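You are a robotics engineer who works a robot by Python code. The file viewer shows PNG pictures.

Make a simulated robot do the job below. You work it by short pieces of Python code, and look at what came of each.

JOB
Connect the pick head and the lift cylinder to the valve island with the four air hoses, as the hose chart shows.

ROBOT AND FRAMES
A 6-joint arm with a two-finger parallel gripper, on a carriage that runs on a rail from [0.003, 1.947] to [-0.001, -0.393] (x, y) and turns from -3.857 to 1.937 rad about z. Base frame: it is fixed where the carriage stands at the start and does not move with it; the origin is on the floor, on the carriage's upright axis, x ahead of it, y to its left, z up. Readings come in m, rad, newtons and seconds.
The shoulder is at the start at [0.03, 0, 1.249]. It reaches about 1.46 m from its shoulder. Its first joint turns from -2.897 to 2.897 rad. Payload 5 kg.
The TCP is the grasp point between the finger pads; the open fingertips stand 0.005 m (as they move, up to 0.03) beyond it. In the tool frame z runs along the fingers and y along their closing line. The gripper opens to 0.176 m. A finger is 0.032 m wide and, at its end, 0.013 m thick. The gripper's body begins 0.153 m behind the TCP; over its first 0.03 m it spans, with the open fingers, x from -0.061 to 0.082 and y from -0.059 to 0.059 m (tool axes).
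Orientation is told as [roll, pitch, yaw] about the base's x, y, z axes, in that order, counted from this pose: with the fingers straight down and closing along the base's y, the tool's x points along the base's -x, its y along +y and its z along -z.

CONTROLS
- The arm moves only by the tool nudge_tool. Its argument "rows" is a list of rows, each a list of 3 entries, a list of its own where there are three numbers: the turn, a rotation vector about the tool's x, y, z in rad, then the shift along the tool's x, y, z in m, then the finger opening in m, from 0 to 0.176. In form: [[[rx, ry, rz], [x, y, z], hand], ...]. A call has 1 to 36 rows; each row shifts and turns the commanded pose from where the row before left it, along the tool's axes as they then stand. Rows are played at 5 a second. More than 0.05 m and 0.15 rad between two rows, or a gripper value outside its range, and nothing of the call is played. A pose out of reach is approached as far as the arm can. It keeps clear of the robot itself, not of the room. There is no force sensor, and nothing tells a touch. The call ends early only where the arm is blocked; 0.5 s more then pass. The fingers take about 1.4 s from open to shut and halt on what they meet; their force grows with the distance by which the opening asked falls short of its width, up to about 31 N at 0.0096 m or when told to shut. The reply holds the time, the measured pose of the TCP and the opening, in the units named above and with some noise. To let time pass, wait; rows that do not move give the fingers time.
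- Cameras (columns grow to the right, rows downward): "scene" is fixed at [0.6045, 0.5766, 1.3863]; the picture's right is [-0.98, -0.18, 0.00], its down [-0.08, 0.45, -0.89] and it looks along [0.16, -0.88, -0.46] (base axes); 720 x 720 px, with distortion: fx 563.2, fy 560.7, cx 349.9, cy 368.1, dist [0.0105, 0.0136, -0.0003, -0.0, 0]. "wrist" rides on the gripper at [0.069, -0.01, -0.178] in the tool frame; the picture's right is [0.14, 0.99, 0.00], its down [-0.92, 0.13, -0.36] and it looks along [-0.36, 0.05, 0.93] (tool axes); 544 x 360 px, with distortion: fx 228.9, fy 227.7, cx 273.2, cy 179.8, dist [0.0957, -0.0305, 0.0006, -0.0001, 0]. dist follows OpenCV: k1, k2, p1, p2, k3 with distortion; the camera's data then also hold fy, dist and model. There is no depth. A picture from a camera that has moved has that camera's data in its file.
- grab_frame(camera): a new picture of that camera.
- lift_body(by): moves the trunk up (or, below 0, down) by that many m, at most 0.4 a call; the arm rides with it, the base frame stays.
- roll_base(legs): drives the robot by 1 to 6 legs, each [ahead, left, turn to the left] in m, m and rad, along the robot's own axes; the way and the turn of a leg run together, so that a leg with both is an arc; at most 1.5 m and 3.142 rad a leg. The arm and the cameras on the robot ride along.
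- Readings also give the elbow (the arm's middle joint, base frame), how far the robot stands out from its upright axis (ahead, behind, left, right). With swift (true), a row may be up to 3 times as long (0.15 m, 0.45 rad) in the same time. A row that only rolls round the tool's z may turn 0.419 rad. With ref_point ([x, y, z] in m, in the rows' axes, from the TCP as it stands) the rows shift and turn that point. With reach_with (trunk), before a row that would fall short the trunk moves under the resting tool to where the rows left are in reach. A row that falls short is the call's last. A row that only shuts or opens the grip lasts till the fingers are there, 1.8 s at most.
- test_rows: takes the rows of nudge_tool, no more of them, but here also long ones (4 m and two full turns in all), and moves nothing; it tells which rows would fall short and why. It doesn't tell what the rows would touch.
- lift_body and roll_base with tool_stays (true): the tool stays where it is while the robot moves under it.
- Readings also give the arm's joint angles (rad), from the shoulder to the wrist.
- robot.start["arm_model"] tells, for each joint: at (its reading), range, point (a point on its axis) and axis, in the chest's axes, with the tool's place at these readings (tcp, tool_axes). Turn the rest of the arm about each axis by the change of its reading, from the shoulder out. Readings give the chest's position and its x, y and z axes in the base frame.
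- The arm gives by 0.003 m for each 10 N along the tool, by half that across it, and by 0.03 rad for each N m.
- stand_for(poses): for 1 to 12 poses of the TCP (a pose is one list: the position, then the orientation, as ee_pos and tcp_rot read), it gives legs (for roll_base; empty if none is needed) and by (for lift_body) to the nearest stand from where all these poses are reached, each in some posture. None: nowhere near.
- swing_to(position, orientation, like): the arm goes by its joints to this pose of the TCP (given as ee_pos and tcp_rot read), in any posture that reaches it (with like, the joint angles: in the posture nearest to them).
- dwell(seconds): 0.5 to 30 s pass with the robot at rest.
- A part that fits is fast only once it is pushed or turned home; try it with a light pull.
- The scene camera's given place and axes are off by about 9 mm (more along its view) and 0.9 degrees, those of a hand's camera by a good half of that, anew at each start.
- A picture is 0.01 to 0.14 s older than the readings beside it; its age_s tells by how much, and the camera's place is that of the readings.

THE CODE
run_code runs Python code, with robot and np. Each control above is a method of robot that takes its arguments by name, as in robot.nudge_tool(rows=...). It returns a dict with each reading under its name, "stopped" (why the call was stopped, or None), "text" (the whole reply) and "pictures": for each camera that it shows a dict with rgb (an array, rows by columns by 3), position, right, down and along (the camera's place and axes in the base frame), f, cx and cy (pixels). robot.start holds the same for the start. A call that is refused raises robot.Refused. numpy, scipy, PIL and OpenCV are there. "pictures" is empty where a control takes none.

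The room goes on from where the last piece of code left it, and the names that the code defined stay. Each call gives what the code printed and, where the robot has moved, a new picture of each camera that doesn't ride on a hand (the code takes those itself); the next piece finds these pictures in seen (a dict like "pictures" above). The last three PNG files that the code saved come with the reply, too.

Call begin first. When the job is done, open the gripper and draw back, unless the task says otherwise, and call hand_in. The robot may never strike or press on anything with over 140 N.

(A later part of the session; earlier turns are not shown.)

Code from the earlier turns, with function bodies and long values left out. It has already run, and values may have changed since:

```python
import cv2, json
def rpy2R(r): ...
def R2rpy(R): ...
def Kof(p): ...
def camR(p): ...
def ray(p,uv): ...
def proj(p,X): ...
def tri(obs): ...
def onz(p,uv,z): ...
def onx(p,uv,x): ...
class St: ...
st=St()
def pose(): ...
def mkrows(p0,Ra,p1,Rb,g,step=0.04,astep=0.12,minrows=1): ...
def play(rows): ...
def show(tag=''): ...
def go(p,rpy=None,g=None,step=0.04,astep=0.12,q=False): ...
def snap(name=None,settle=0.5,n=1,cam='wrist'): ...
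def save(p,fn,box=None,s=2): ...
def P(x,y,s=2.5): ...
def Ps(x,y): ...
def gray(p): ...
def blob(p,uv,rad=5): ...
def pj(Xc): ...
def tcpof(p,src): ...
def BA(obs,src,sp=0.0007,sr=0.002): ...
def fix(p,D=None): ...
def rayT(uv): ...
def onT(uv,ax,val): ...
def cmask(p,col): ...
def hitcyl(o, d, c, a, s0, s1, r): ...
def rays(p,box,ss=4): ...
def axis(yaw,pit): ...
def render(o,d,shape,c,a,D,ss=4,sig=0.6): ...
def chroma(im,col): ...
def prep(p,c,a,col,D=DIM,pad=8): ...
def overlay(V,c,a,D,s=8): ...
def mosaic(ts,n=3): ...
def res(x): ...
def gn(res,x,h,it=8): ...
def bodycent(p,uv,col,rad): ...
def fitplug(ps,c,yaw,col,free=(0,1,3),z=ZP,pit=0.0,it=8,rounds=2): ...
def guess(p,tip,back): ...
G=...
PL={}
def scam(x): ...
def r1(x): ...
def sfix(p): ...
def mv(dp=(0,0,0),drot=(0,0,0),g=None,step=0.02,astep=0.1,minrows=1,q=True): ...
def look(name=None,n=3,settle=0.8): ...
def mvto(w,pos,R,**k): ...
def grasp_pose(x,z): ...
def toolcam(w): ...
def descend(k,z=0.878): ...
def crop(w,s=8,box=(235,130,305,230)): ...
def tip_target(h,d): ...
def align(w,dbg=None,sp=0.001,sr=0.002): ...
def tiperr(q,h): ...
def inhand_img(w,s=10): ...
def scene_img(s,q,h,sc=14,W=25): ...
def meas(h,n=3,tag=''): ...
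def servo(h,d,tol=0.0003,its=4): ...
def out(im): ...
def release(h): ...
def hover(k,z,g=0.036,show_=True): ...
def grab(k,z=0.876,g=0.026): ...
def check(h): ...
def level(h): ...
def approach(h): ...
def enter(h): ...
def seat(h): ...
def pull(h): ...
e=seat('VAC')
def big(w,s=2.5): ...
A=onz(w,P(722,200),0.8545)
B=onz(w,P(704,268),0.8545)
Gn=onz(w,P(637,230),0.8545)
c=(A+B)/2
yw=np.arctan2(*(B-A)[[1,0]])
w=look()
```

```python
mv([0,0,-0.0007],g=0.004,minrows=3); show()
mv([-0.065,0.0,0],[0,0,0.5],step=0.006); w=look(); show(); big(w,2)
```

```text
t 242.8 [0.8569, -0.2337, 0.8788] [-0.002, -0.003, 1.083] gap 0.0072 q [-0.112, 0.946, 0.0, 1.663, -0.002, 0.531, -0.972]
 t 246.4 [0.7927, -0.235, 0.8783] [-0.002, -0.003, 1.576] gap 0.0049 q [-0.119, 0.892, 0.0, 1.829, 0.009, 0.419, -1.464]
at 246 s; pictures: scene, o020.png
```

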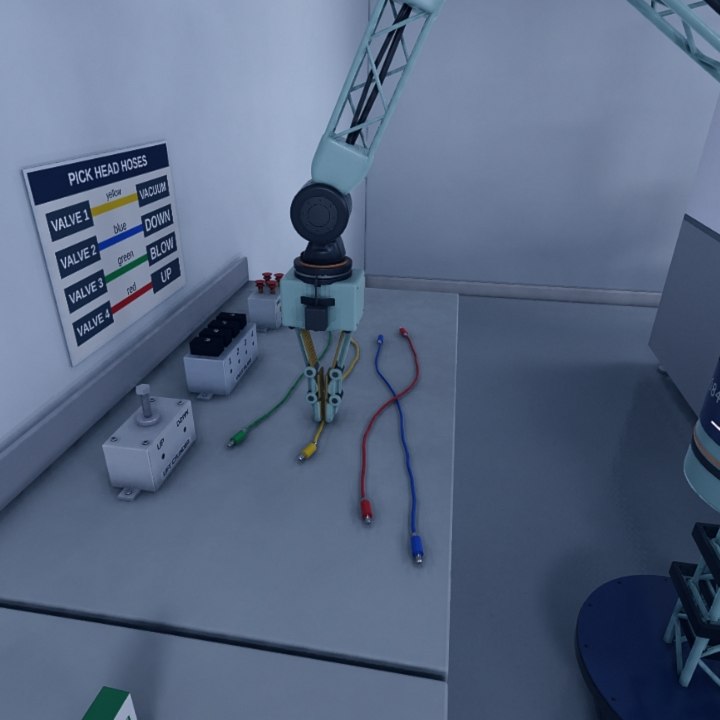

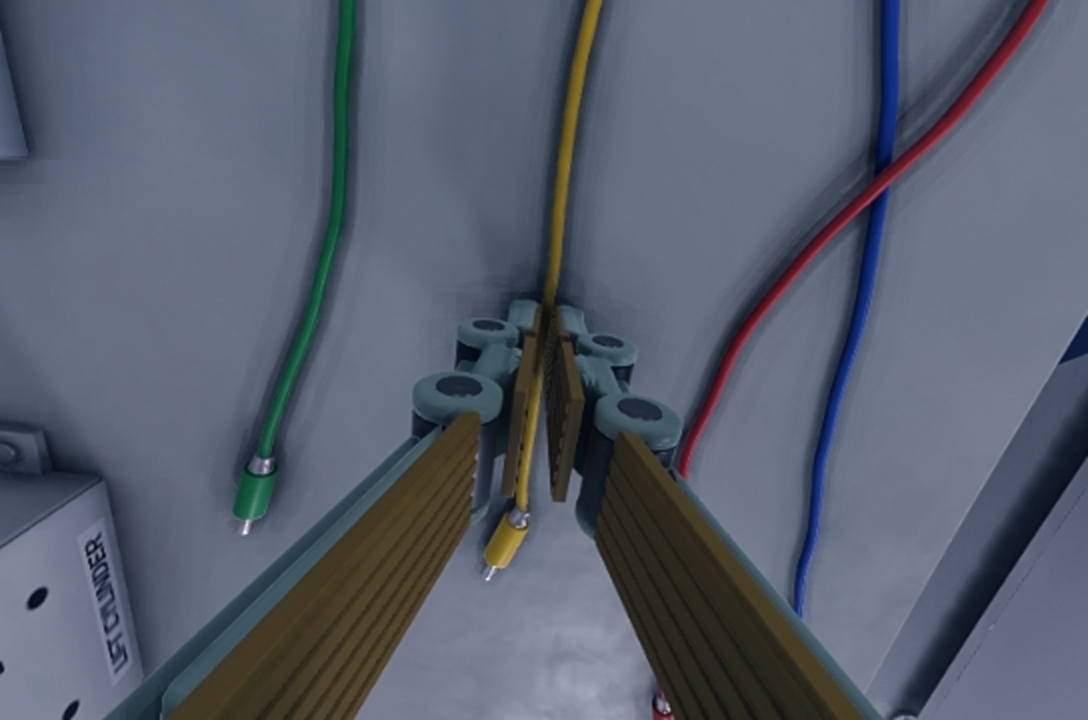

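```python
c,yw=guess(w,P(245,533,2),P(262,457,2)); PL['gN']=np.array([*c,yw,0]); print(PL['gN'])
mv([0,0,0.002],g=0.016,minrows=3); mv([0,0,0.06],step=0.015)
w=hover('gN',0.93,show_=False); w=hover('gN',0.895)
```

```text
[ 0.9208 -0.1257  0.859   1.35    0.    ]
gN [ 0.9198 -0.1272  0.859   1.3179  0.    ] rms 0.058 in tool [-0.0194  0.0013  0.0718] dyaw -0.035 tp [ 0.9167 -0.1462  0.9308] [-0.0021  0.0023  1.3532]
gN [ 0.9198 -0.1274  0.859   1.3246  0.    ] rms 0.071 in tool [-0.0209  0.0002  0.0368] dyaw 0.011 tp [ 0.9148 -0.1479  0.8957] [ 0.0041 -0.0052  1.3139]
at 253 s; pictures: scene, o021.png
```

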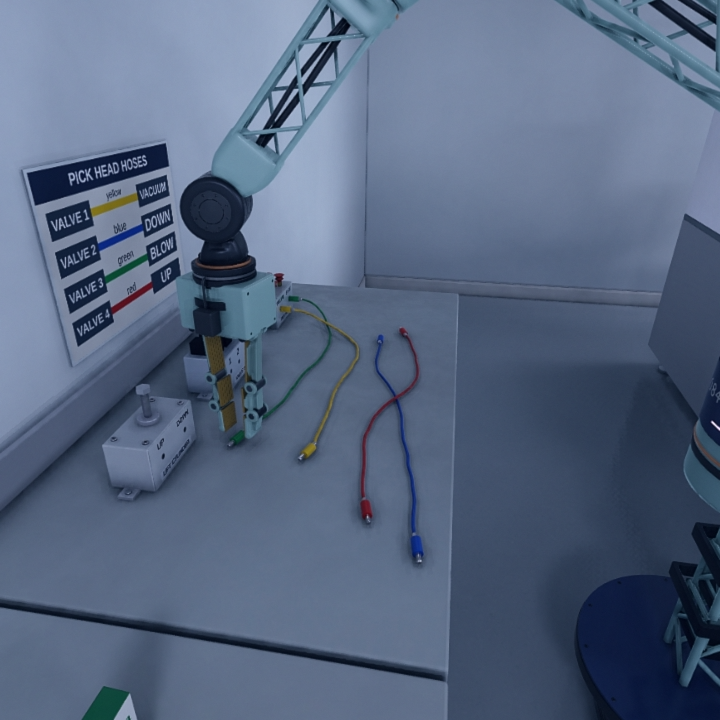

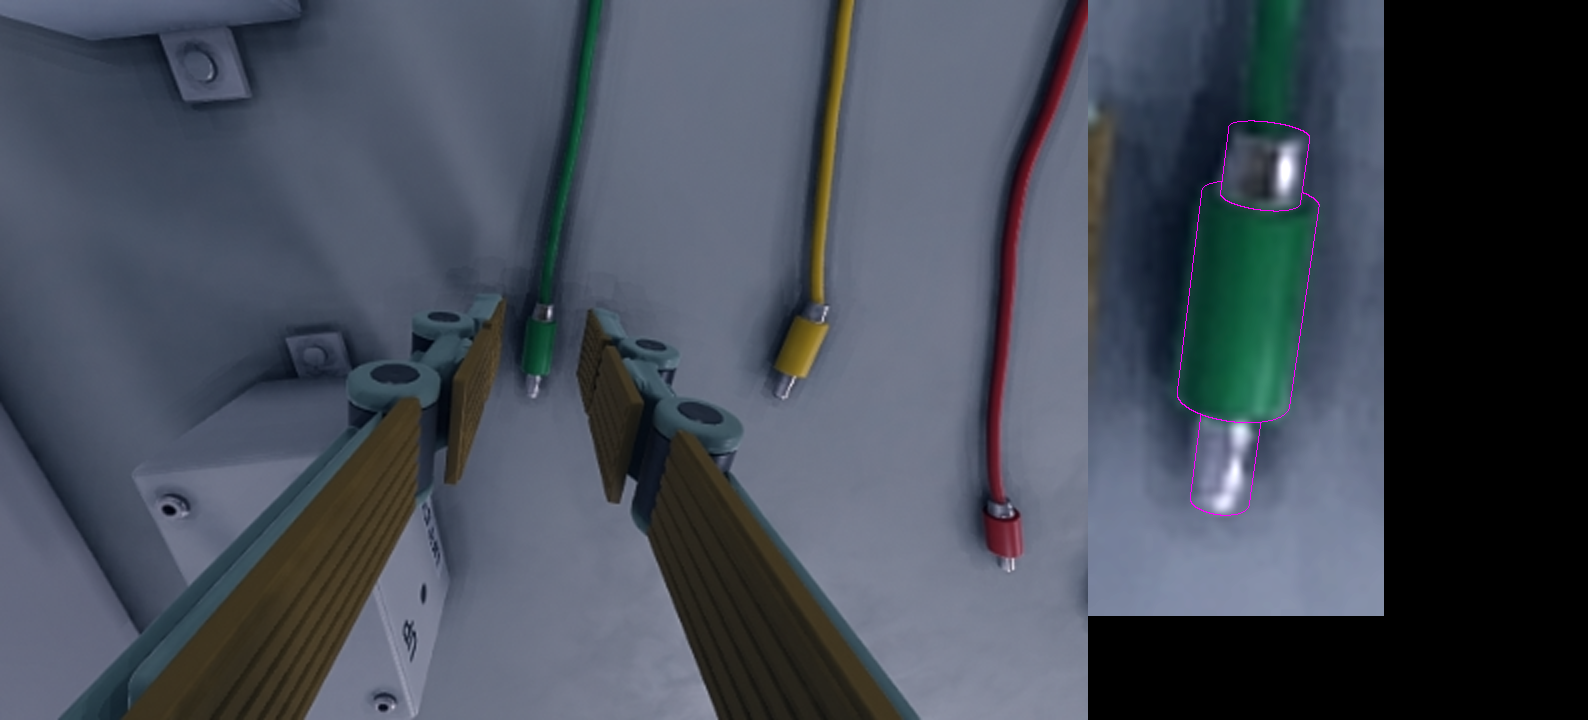

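```python
grab('gN',z=0.8768,g=0.022)
```

```text
first [ 0.9144 -0.1483  0.8792]
gN [ 0.9195 -0.1266  0.859   1.3289  0.    ] rms 0.078 in tool [-0.0218  0.0006  0.019 ] dyaw 0.006 tp [ 0.9148 -0.1479  0.878 ] [0.0008 0.0019 1.3228]
closed 0.0137 [-0.0217  0.0011  0.0182]
lifted 0.0137 inh [-0.0218  0.0003  0.0186] [-1.     -0.     -0.0001]
at 261 s; pictures: scene, o022.png
```

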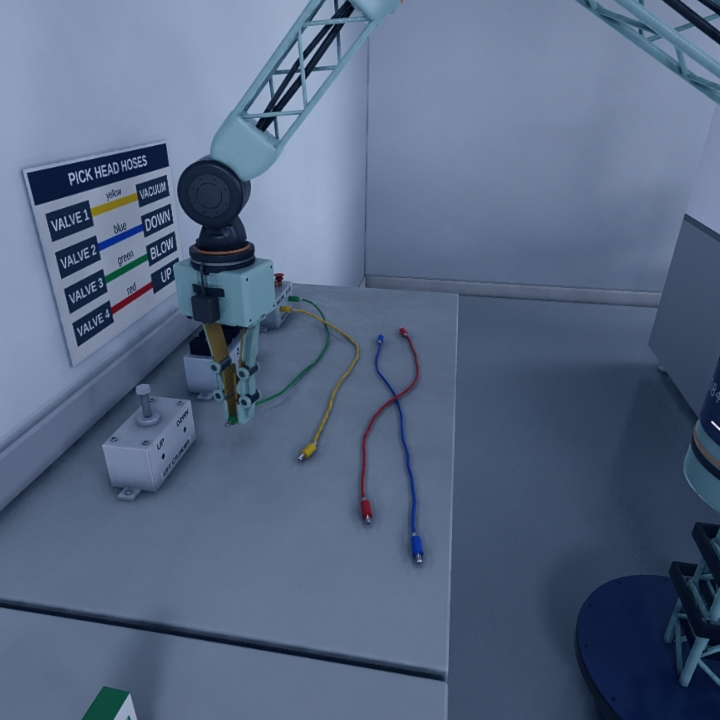

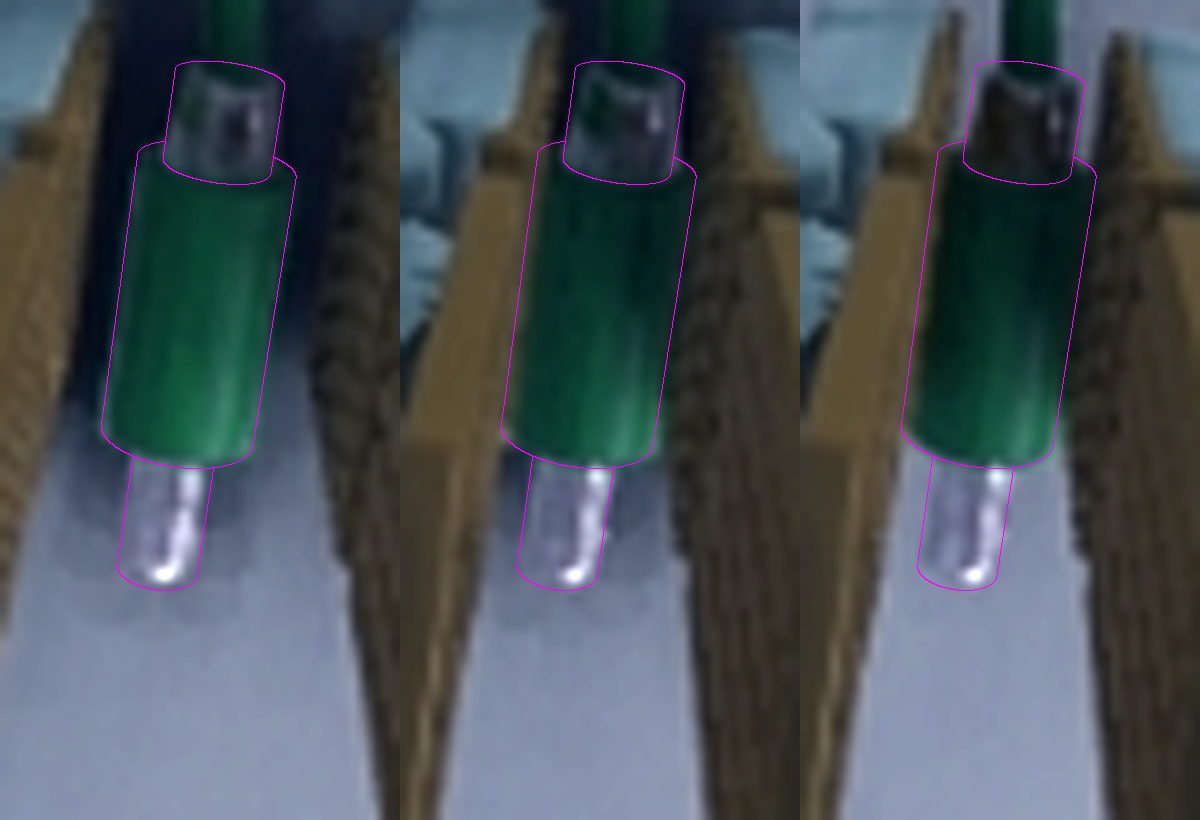

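```python
st.inh[1]=0.0005
go([0.895,-0.21,0.92],[0,0,0.6],step=0.012,astep=0.1,q=True)
go([0.89,-0.31,0.92],[0,0,0.1],step=0.012,astep=0.1,q=True)
p,R=tip_target('3',0.025); go(p+[0,0,0.005],R,step=0.012,astep=0.1,q=True); w=look()
p,R=tip_target('3',0.015); mvto(w,p,R,step=0.005)
check('3')
```

```text
tip err mm [-14.77  -1.19   0.34] axis [-0.0039 -0.0008] | dx mm [ 0.1 -0.8  0.6] sd [0.14 0.09 0.21] rms 4.3 [157, 64, 587, 875, 173] gap 0.0137 read [0.9366, -0.3855, 0.9099]
at 270 s; pictures: scene, o023.png, o024.png
```

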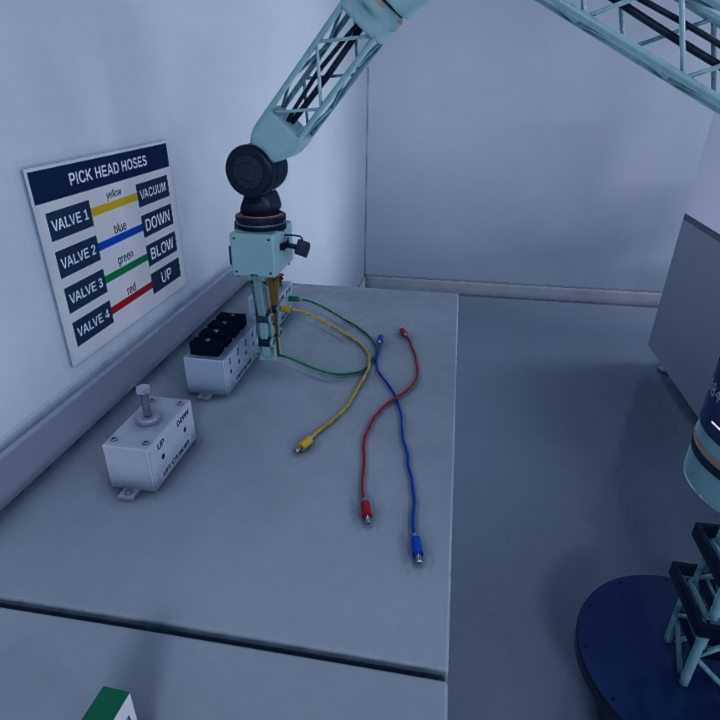

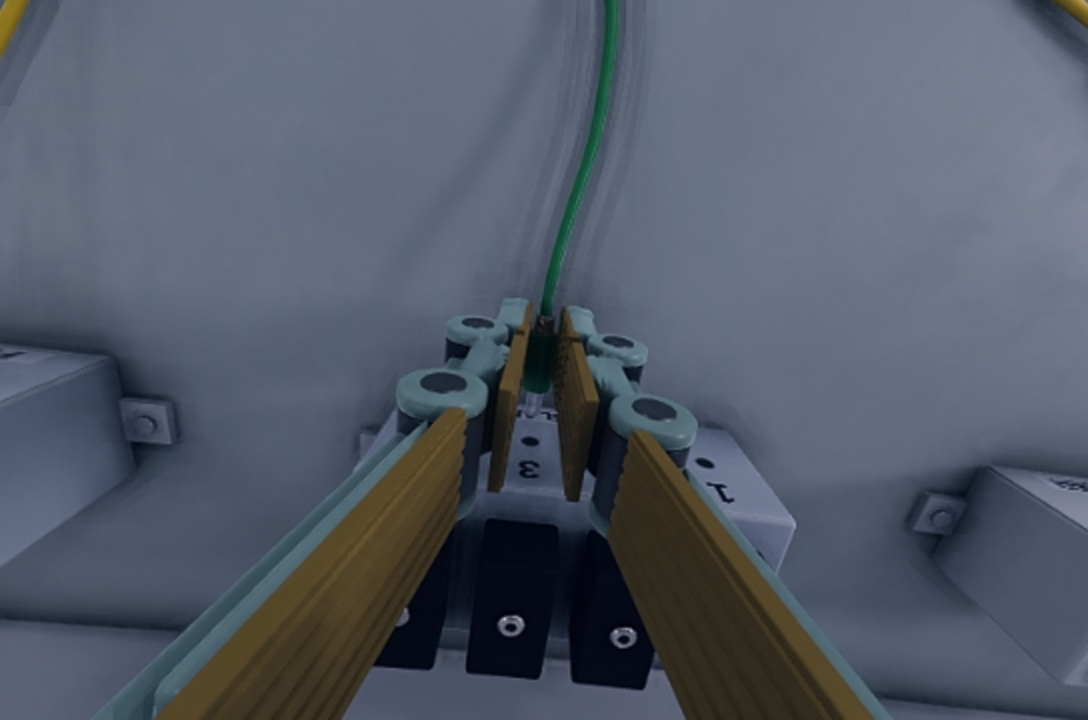

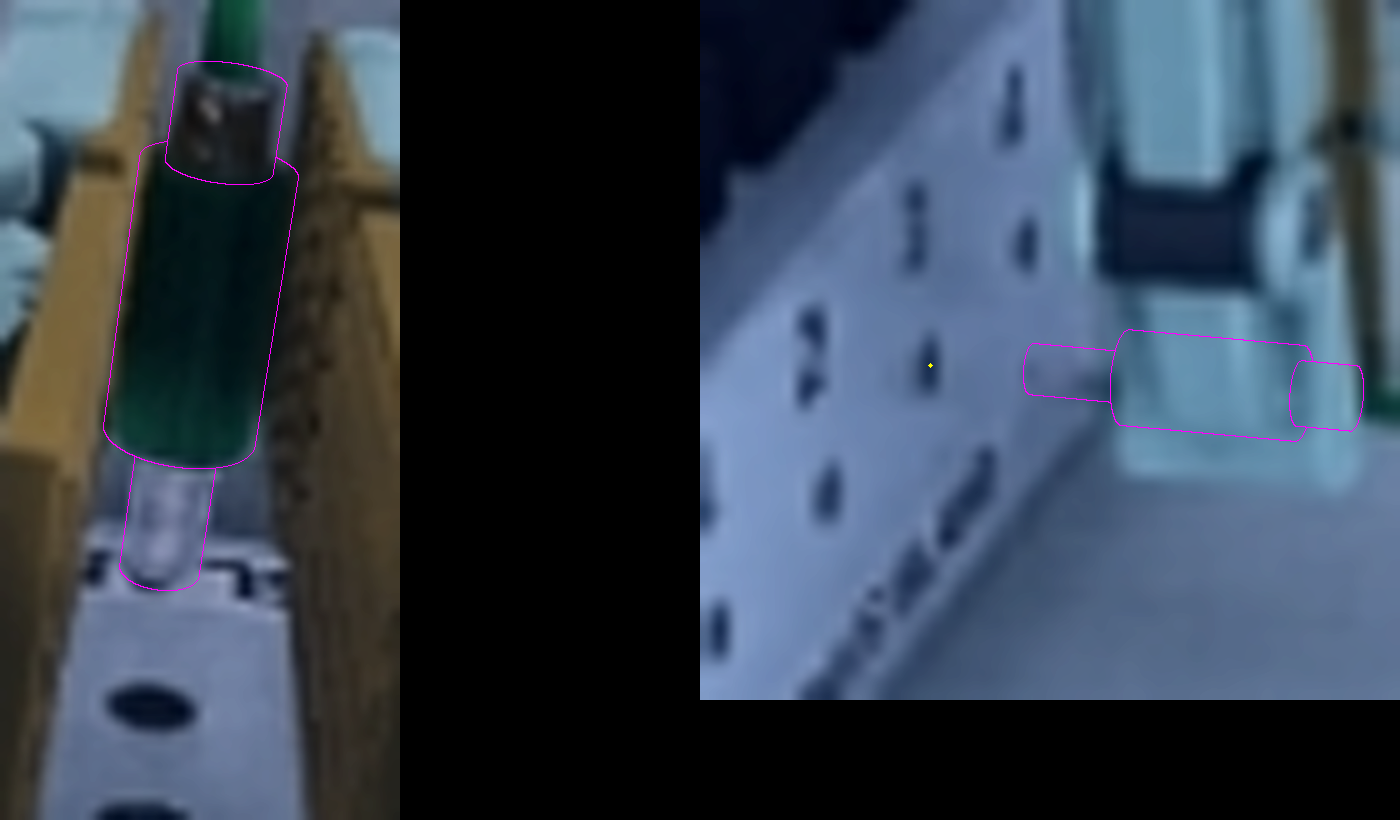

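```python
st.inh[1]=0.0003
approach('3'); enter('3')
```

```text
tip err mm [-5.38  0.16 -0.11] axis [-0.0032  0.0004] | dx mm [-0.2 -0.2 -0.5] sd [0.17 0.12 0.26] rms 3.9 [118, 204, 383, 915, 121] gap 0.0137 read [0.9469, -0.3853, 0.9108]
 tip err mm [-3.15 -0.43 -0.28] axis [-0.0028 -0.0002] | dx mm [ 0.1 -0.6  0.7] sd [0.19 0.14 0.29] rms 4.9 [116, 196, 336, 943, 96] gap 0.0137 read [0.9489, -0.3855, 0.909]
cmd 1 tip err mm [ 0.72  0.24 -0.22] axis [-0.0034  0.0005] | dx mm [-0.6 -1.4 -0.5] sd [0.2  0.15 0.31] rms 4.6 [101, 210, 247, 926, 82] gap 0.0137 read [0.9522, -0.3834, 0.9105]
cmd 4 tip err mm [ 3.65 -0.41  0.35] axis [-0.0018  0.0014] | dx mm [-0.9 -0.5  0.9] sd [0.19 0.15 0.3 ] rms 4.2 [101, 173, 180, 936, 71] gap 0.0137 read [0.9558, -0.3855, 0.9099]
at 276 s; pictures: scene, o025.png
```

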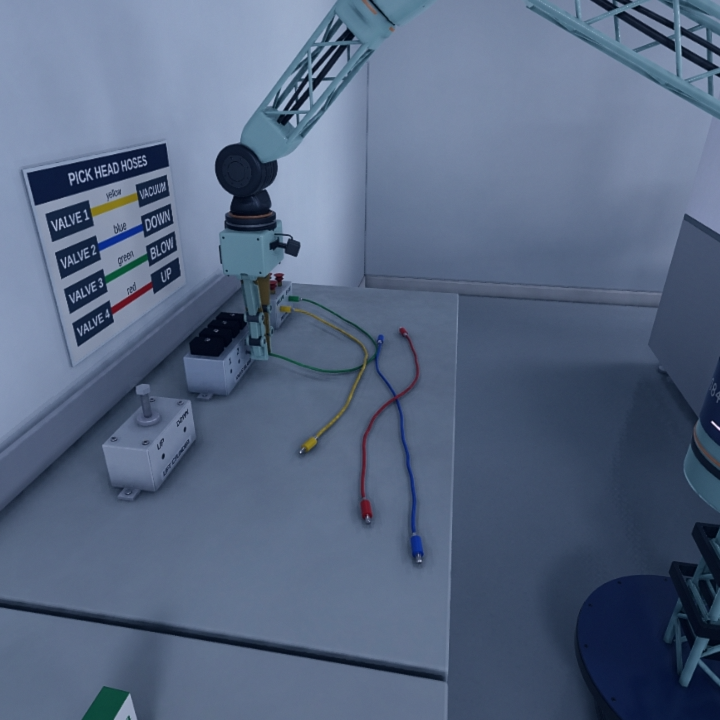

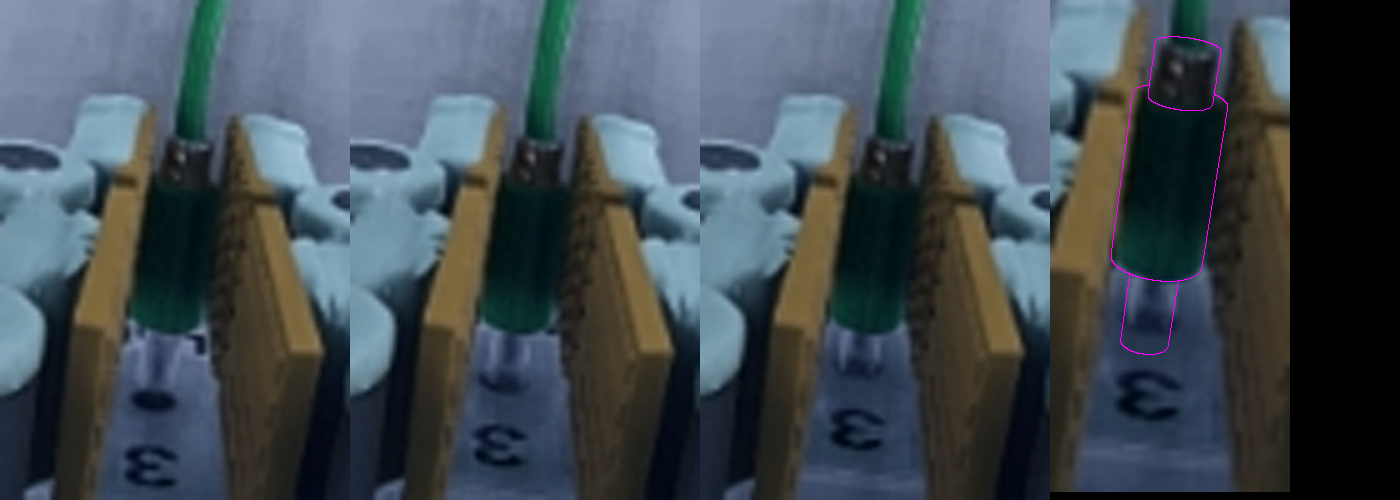

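```python
e=seat('3')
if e[0]>0.013: pull('3')
```

```text
cmd 7.0 tip err mm [ 6.36 -0.41  0.5 ] axis [-0.0039  0.0014] | dx mm [-0.  -1.2 -0.1] sd [0.2  0.18 0.35] rms 3.4 [94, 160, 939, 124, 55] gap 0.0137 read [0.9579, -0.3844, 0.9104]
cmd 10.0 tip err mm [ 8.01 -0.42  0.66] axis [-0.0038 -0.0019] | dx mm [-0.1 -0.1 -0.3] sd [0.22 0.2  0.38] rms 3.9 [95, 179, 942, 86, 49] gap 0.0137 read [0.9599, -0.3858, 0.912]
cmd 13.0 tip err mm [ 9.87 -0.06 -0.09] axis [-0.003  -0.0049] | dx mm [-0.2 -0.5 -1.2] sd [0.3  0.3  0.55] rms 3.3 [85, 207, 959, 56, 43] gap 0.0137 read [0.9617, -0.3845, 0.9123]
cmd 15.0 tip err mm [12.18 -0.22  0.37] axis [-0.0008 -0.0056] | dx mm [-0.1 -0.1  0.3] sd [0.31 0.32 0.57] rms 3.6 [79, 236, 1011] gap 0.0137 read [0.9647, -0.3857, 0.911]
cmd 17.0 tip err mm [14.39 -0.08 -0.05] axis [-0.0014 -0.0052] | dx mm [-0.1 -0.5 -0.7] sd [0.27 0.3  0.54] rms 3.5 [72, 281, 1075] gap 0.0137 read [0.9668, -0.3852, 0.9113]
cmd 18.5 tip err mm [14.27 -0.2   0.04] axis [-0.0016 -0.0083] | dx mm [-0.3  0.  -0.7] sd [0.28 0.31 0.56] rms 3.3 [74, 269, 1064] gap 0.0137 read [0.9669, -0.3852, 0.9114]
cmd 14.0 tip err mm [14.3   0.01 -0.31] axis [-0.0048 -0.0009] | dx mm [-0.2 -0.1 -0.6] sd [0.29 0.32 0.56] rms 3.5 [72, 278, 1087] gap 0.0137 read [0.9667, -0.3852, 0.9112]
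cmd 11.5 tip err mm [14.3  -0.09  0.12] axis [-0.0032  0.0067] | dx mm [-0.7  0.  -0.9] sd [0.28 0.31 0.54] rms 3.8 [75, 284, 1098] gap 0.0137 read [0.9665, -0.3851, 0.911]
cmd 14.0 tip err mm [14.33  0.13 -0.37] axis [-0.0038  0.0011] | dx mm [-0.5  0.1 -0.6] sd [0.28 0.31 0.54] rms 3.8 [71, 291, 1090] gap 0.0137 read [0.9666, -0.3852, 0.9112]
at 289 s; pictures: scene, o026.png
```

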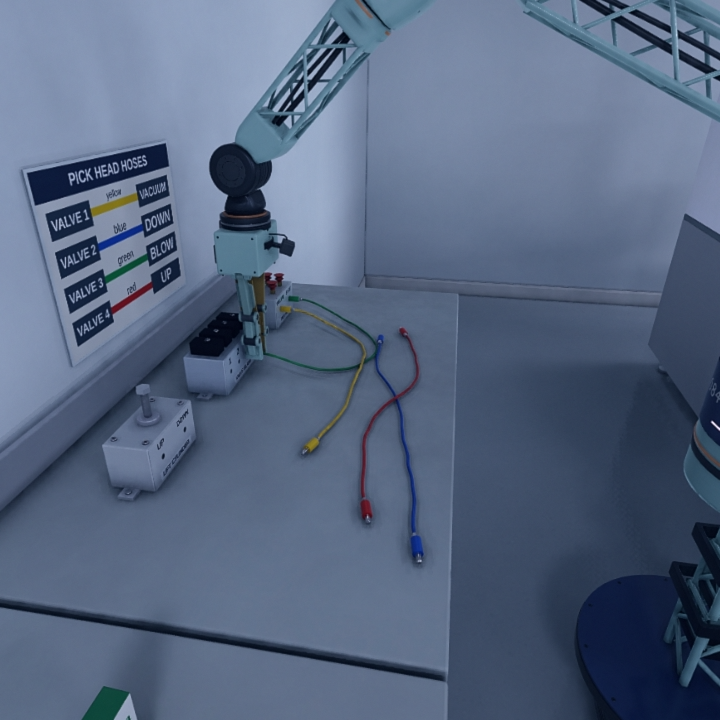

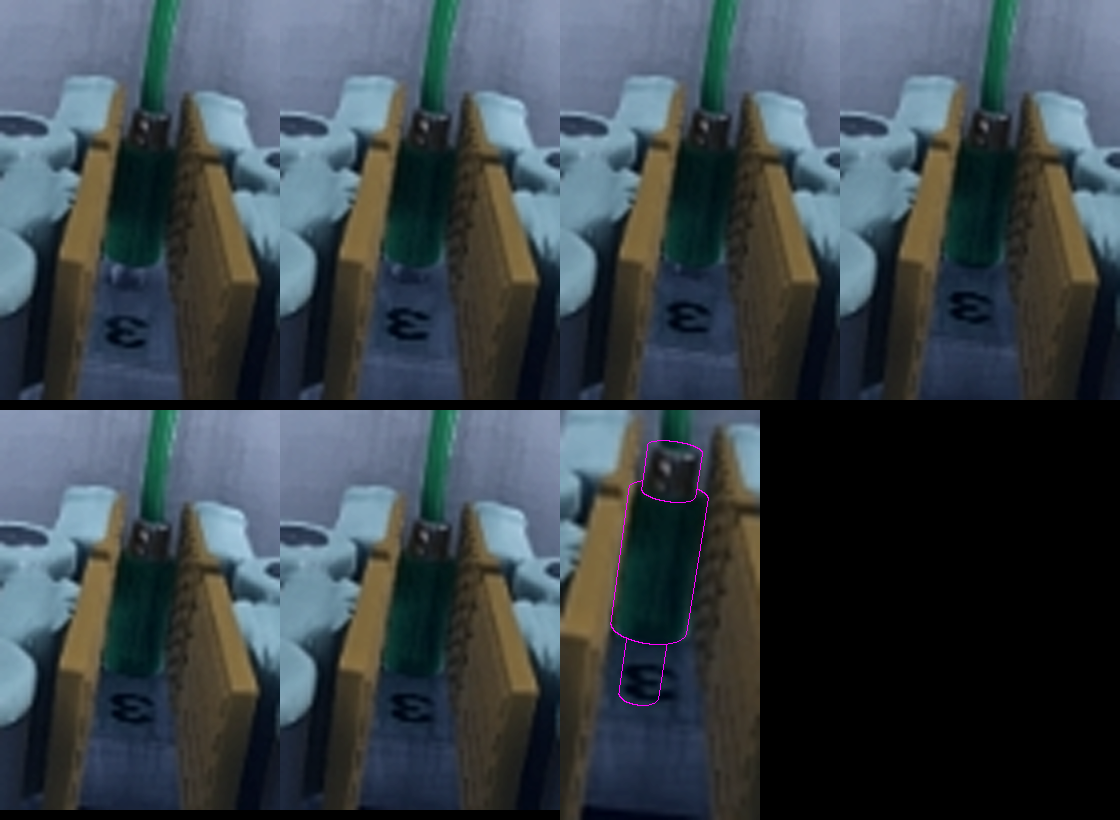

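```python
release('3')
go([0.76,-0.42,1.0],[0,0,0],g=0.176,q=True); wo=look(); big(wo)
go([0.79,-0.18,0.96],[0,0,1.1],g=0.06,q=True); w=look(); big(w,2)
```

```text
at 300 s; pictures: scene, o027.png, o028.png
```

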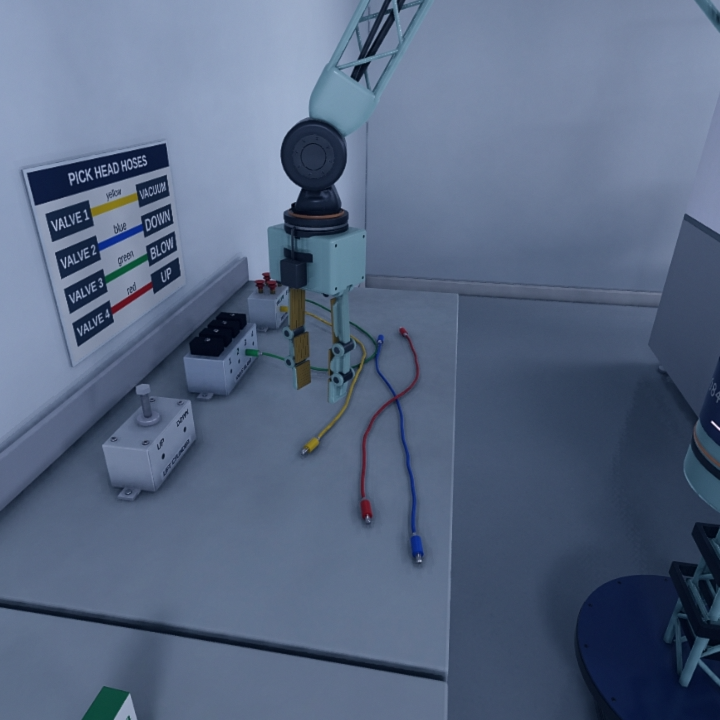

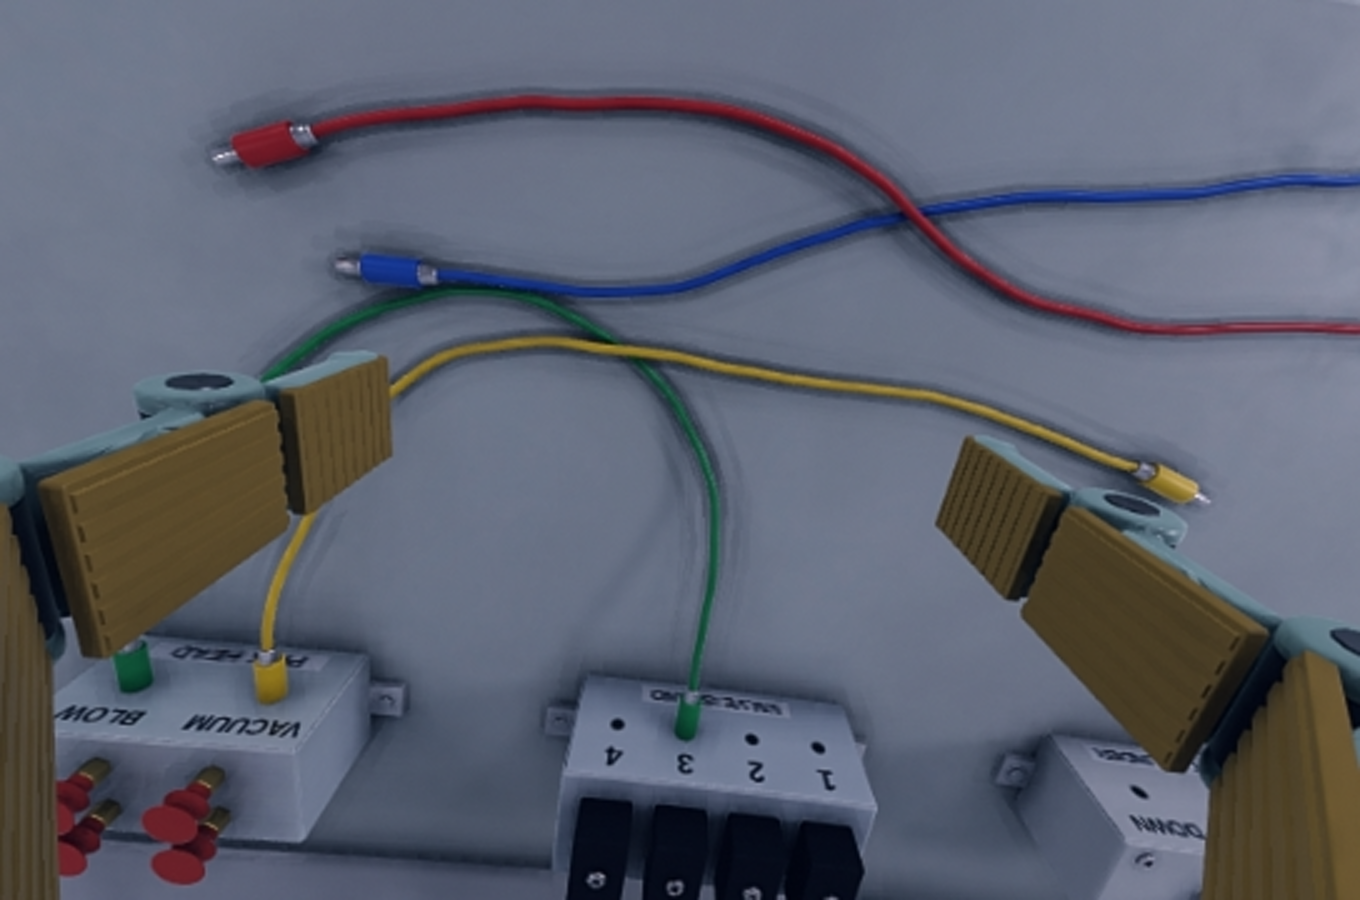

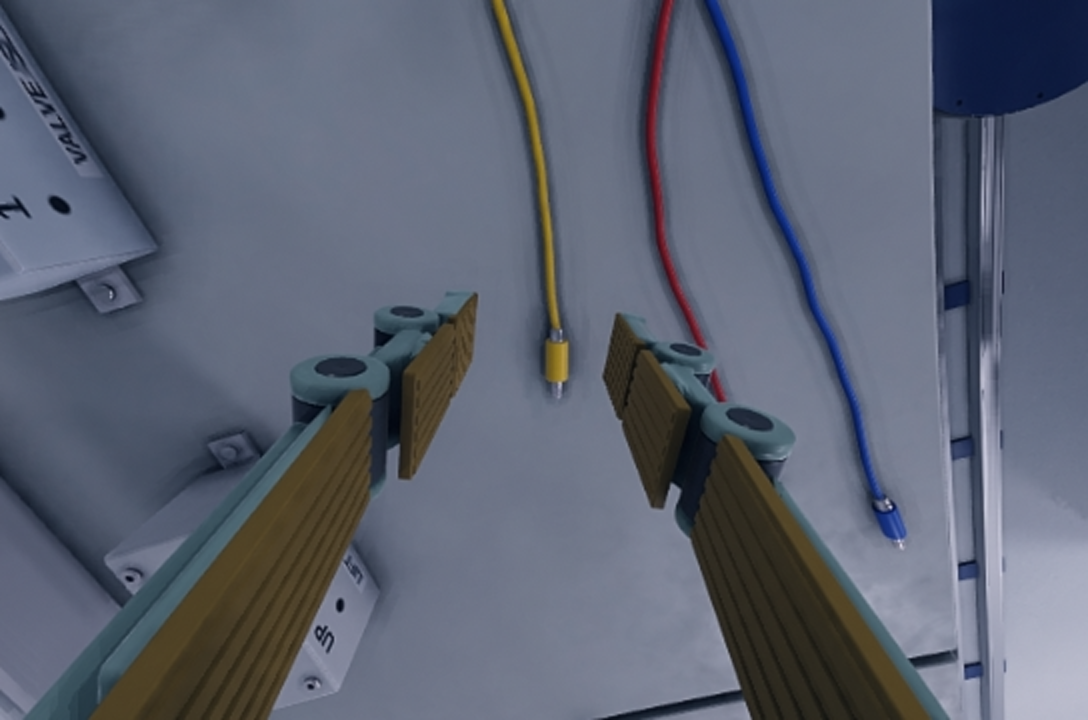

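```python
c,yw=guess(w,P(558,397,2),P(557,329,2)); PL['yN']=np.array([*c,yw,0]); print(PL['yN'])
w=hover('yN',0.93,show_=False); w=hover('yN',0.895)
def grab(k,z=0.8768,g=0.022):
    x=PL[k]; p,R=grasp_pose(x,z+0.004); mvto(st.w,p,R,g=0.03,step=0.006); w0=look()
    x1,e,Vs=fitplug([w0],x[:3],x[3],G[k][0]); p,R=grasp_pose(x1,z); print('first',w0['tp'],x1)
    mvto(w0,p,R,step=0.002,g=g); w1=look()
    if G[k][0]!='yellow': x1,e,Vs=fitplug([w1],x1[:3],x1[3],G[k][0])
    pre=w1['tR'].T@(x1[:3]-w1['tp'])
    print(k,x1,'rms %.3f'%e,'in tool',pre,'dyaw %.3f'%(x1[3]-R2rpy(w1['tR'])[2]),'tp',w1['tp'],R2rpy(w1['tR']))
    mv(g=0.0); w2=look(); pre2=w2['tR'].T@(x1[:3]-w2['tp']); print('closed',st.r['finger_gap'],pre2)
    st.inh=np.array([(pre[0]+pre2[0])/2,0.0003,(pre[2]+pre2[2])/2]); st.ax=w2['tR'].T@axis(R2rpy(w2['tR'])[2],0)
    mv([0,0,0.006],step=0.003); mv([0,0,0.034],step=0.01); w3=look(); print('lifted',st.r['finger_gap'],'inh',st.inh,st.ax)
    out(mosaic([inhand_img(w) for w in (w1,w2,w3)],3))
grab('yN')
```

```text
[ 0.7983 -0.1274  0.859   1.2652  0.    ]
yN [ 0.797  -0.1269  0.859   1.2503  0.    ] rms 0.055 in tool [-0.0219 -0.0003  0.0722] dyaw -0.014 tp [ 0.7903 -0.1477  0.9312] [0.0035 0.0013 1.2647]
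yN [ 0.7977 -0.1276  0.859   1.258   0.    ] rms 0.073 in tool [-0.0213  0.0009  0.035 ] dyaw 0.002 tp [ 0.7917 -0.1482  0.894 ] [-0.0045 -0.0018  1.2564]
first [ 0.7916 -0.1466  0.8807] [ 0.7981 -0.1273  0.859   1.2554  0.    ]
yN [ 0.7981 -0.1273  0.859   1.2554  0.    ] rms 0.082 in tool [-0.0219  0.0006  0.0201] dyaw -0.001 tp [ 0.7918 -0.1483  0.879 ] [-0.0021 -0.0023  1.2564]
closed 0.0135 [-0.0215  0.001   0.0189]
lifted 0.0135 inh [-0.0217  0.0003  0.0195] [-1.      0.      0.0016]
at 311 s; pictures: scene, o029.png, o030.png
```

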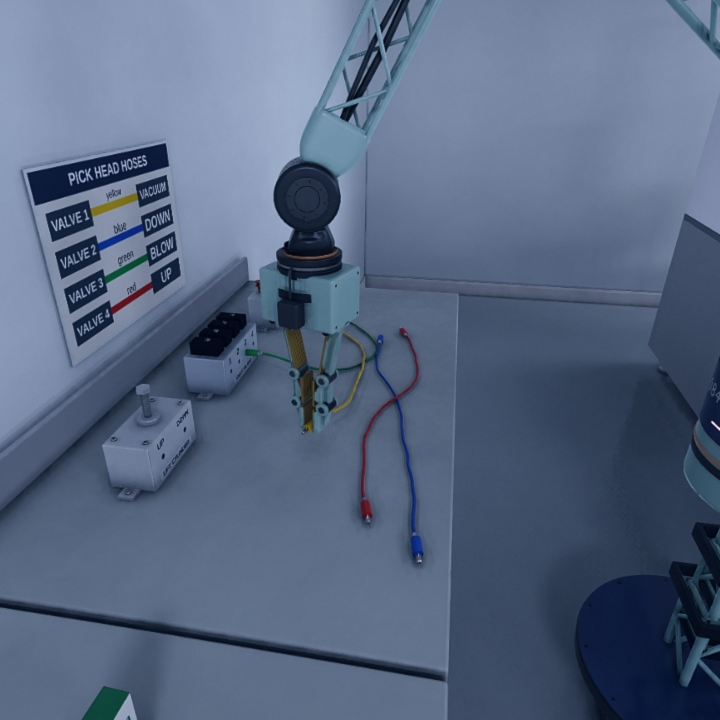

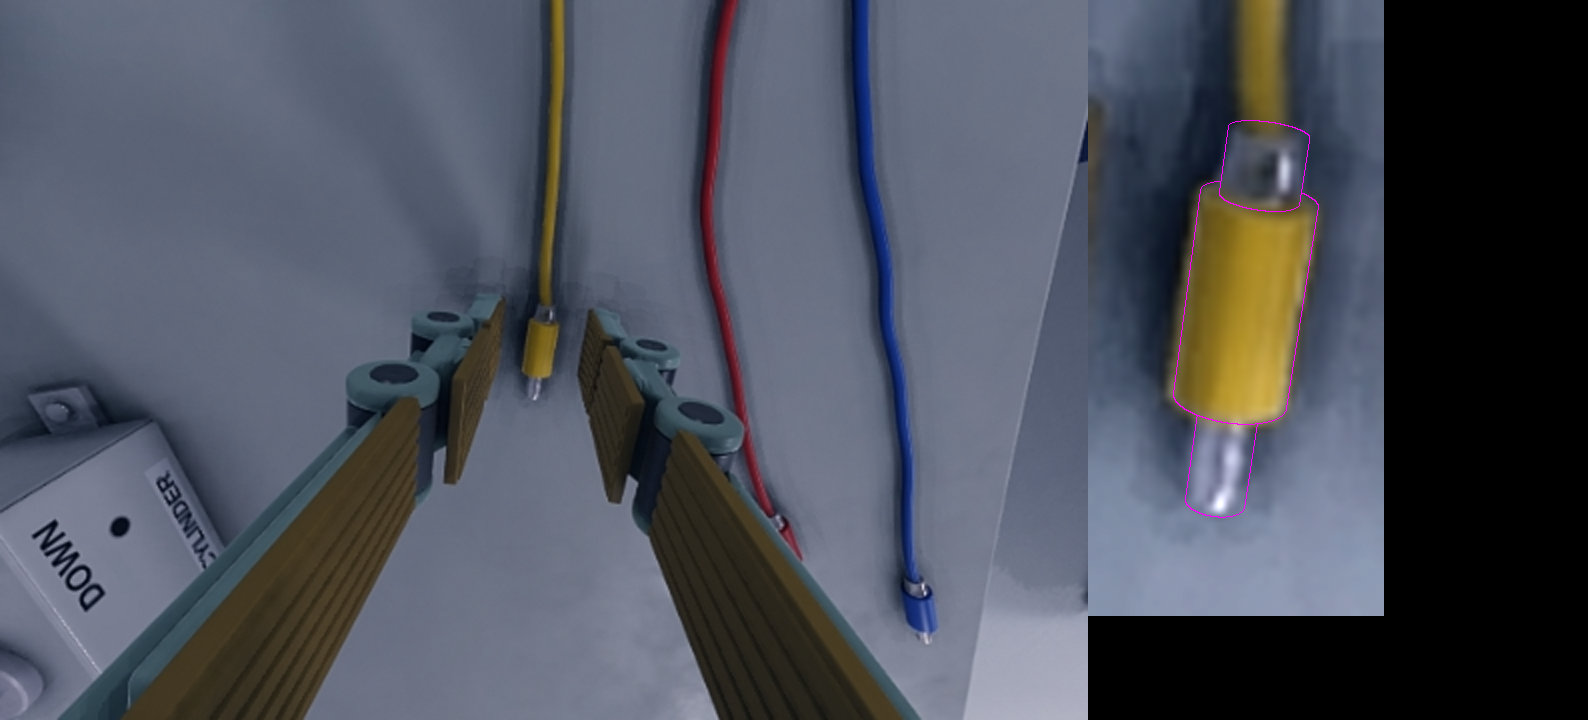

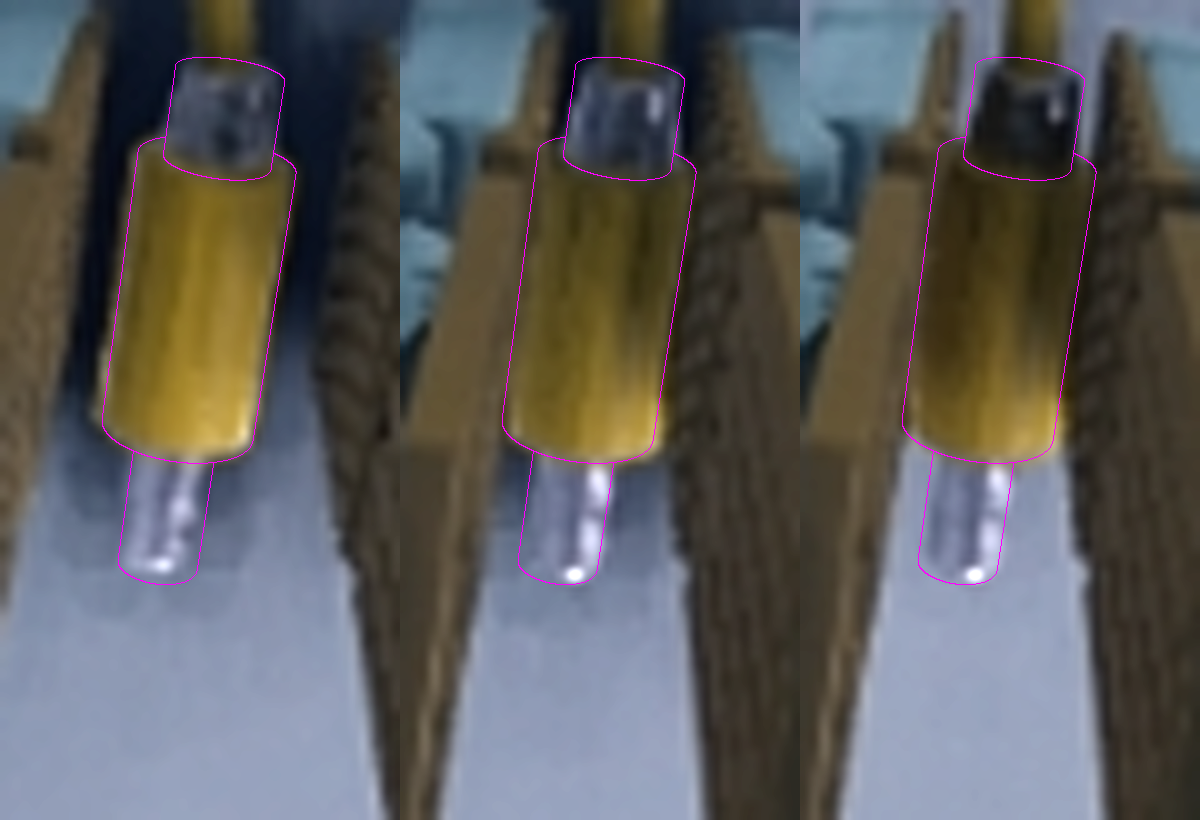

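```python
st.inh=np.array([-0.0218,0.0004,0.0189]); st.ax=np.array([-1.,0,0])
go([0.84,-0.19,0.92],[0,0,0.6],step=0.012,astep=0.1,q=True)
go([0.89,-0.26,0.92],[0,0,0.1],step=0.012,astep=0.1,q=True)
p,R=tip_target('1',0.025); go(p+[0,0,0.005],R,step=0.012,astep=0.1,q=True); w=look()
p,R=tip_target('1',0.015); mvto(w,p,R,step=0.005)
check('1')
```

```text
tip err mm [-15.58  -0.34   0.89] axis [-0.0015  0.0028] | dx mm [ 0.  -0.9 -0.5] sd [0.03 0.06 0.07] rms 6.0 [2543, 590, 2754] gap 0.0135 read [0.9361, -0.3009, 0.9118]
at 319 s; pictures: scene, o031.png, o032.png
```

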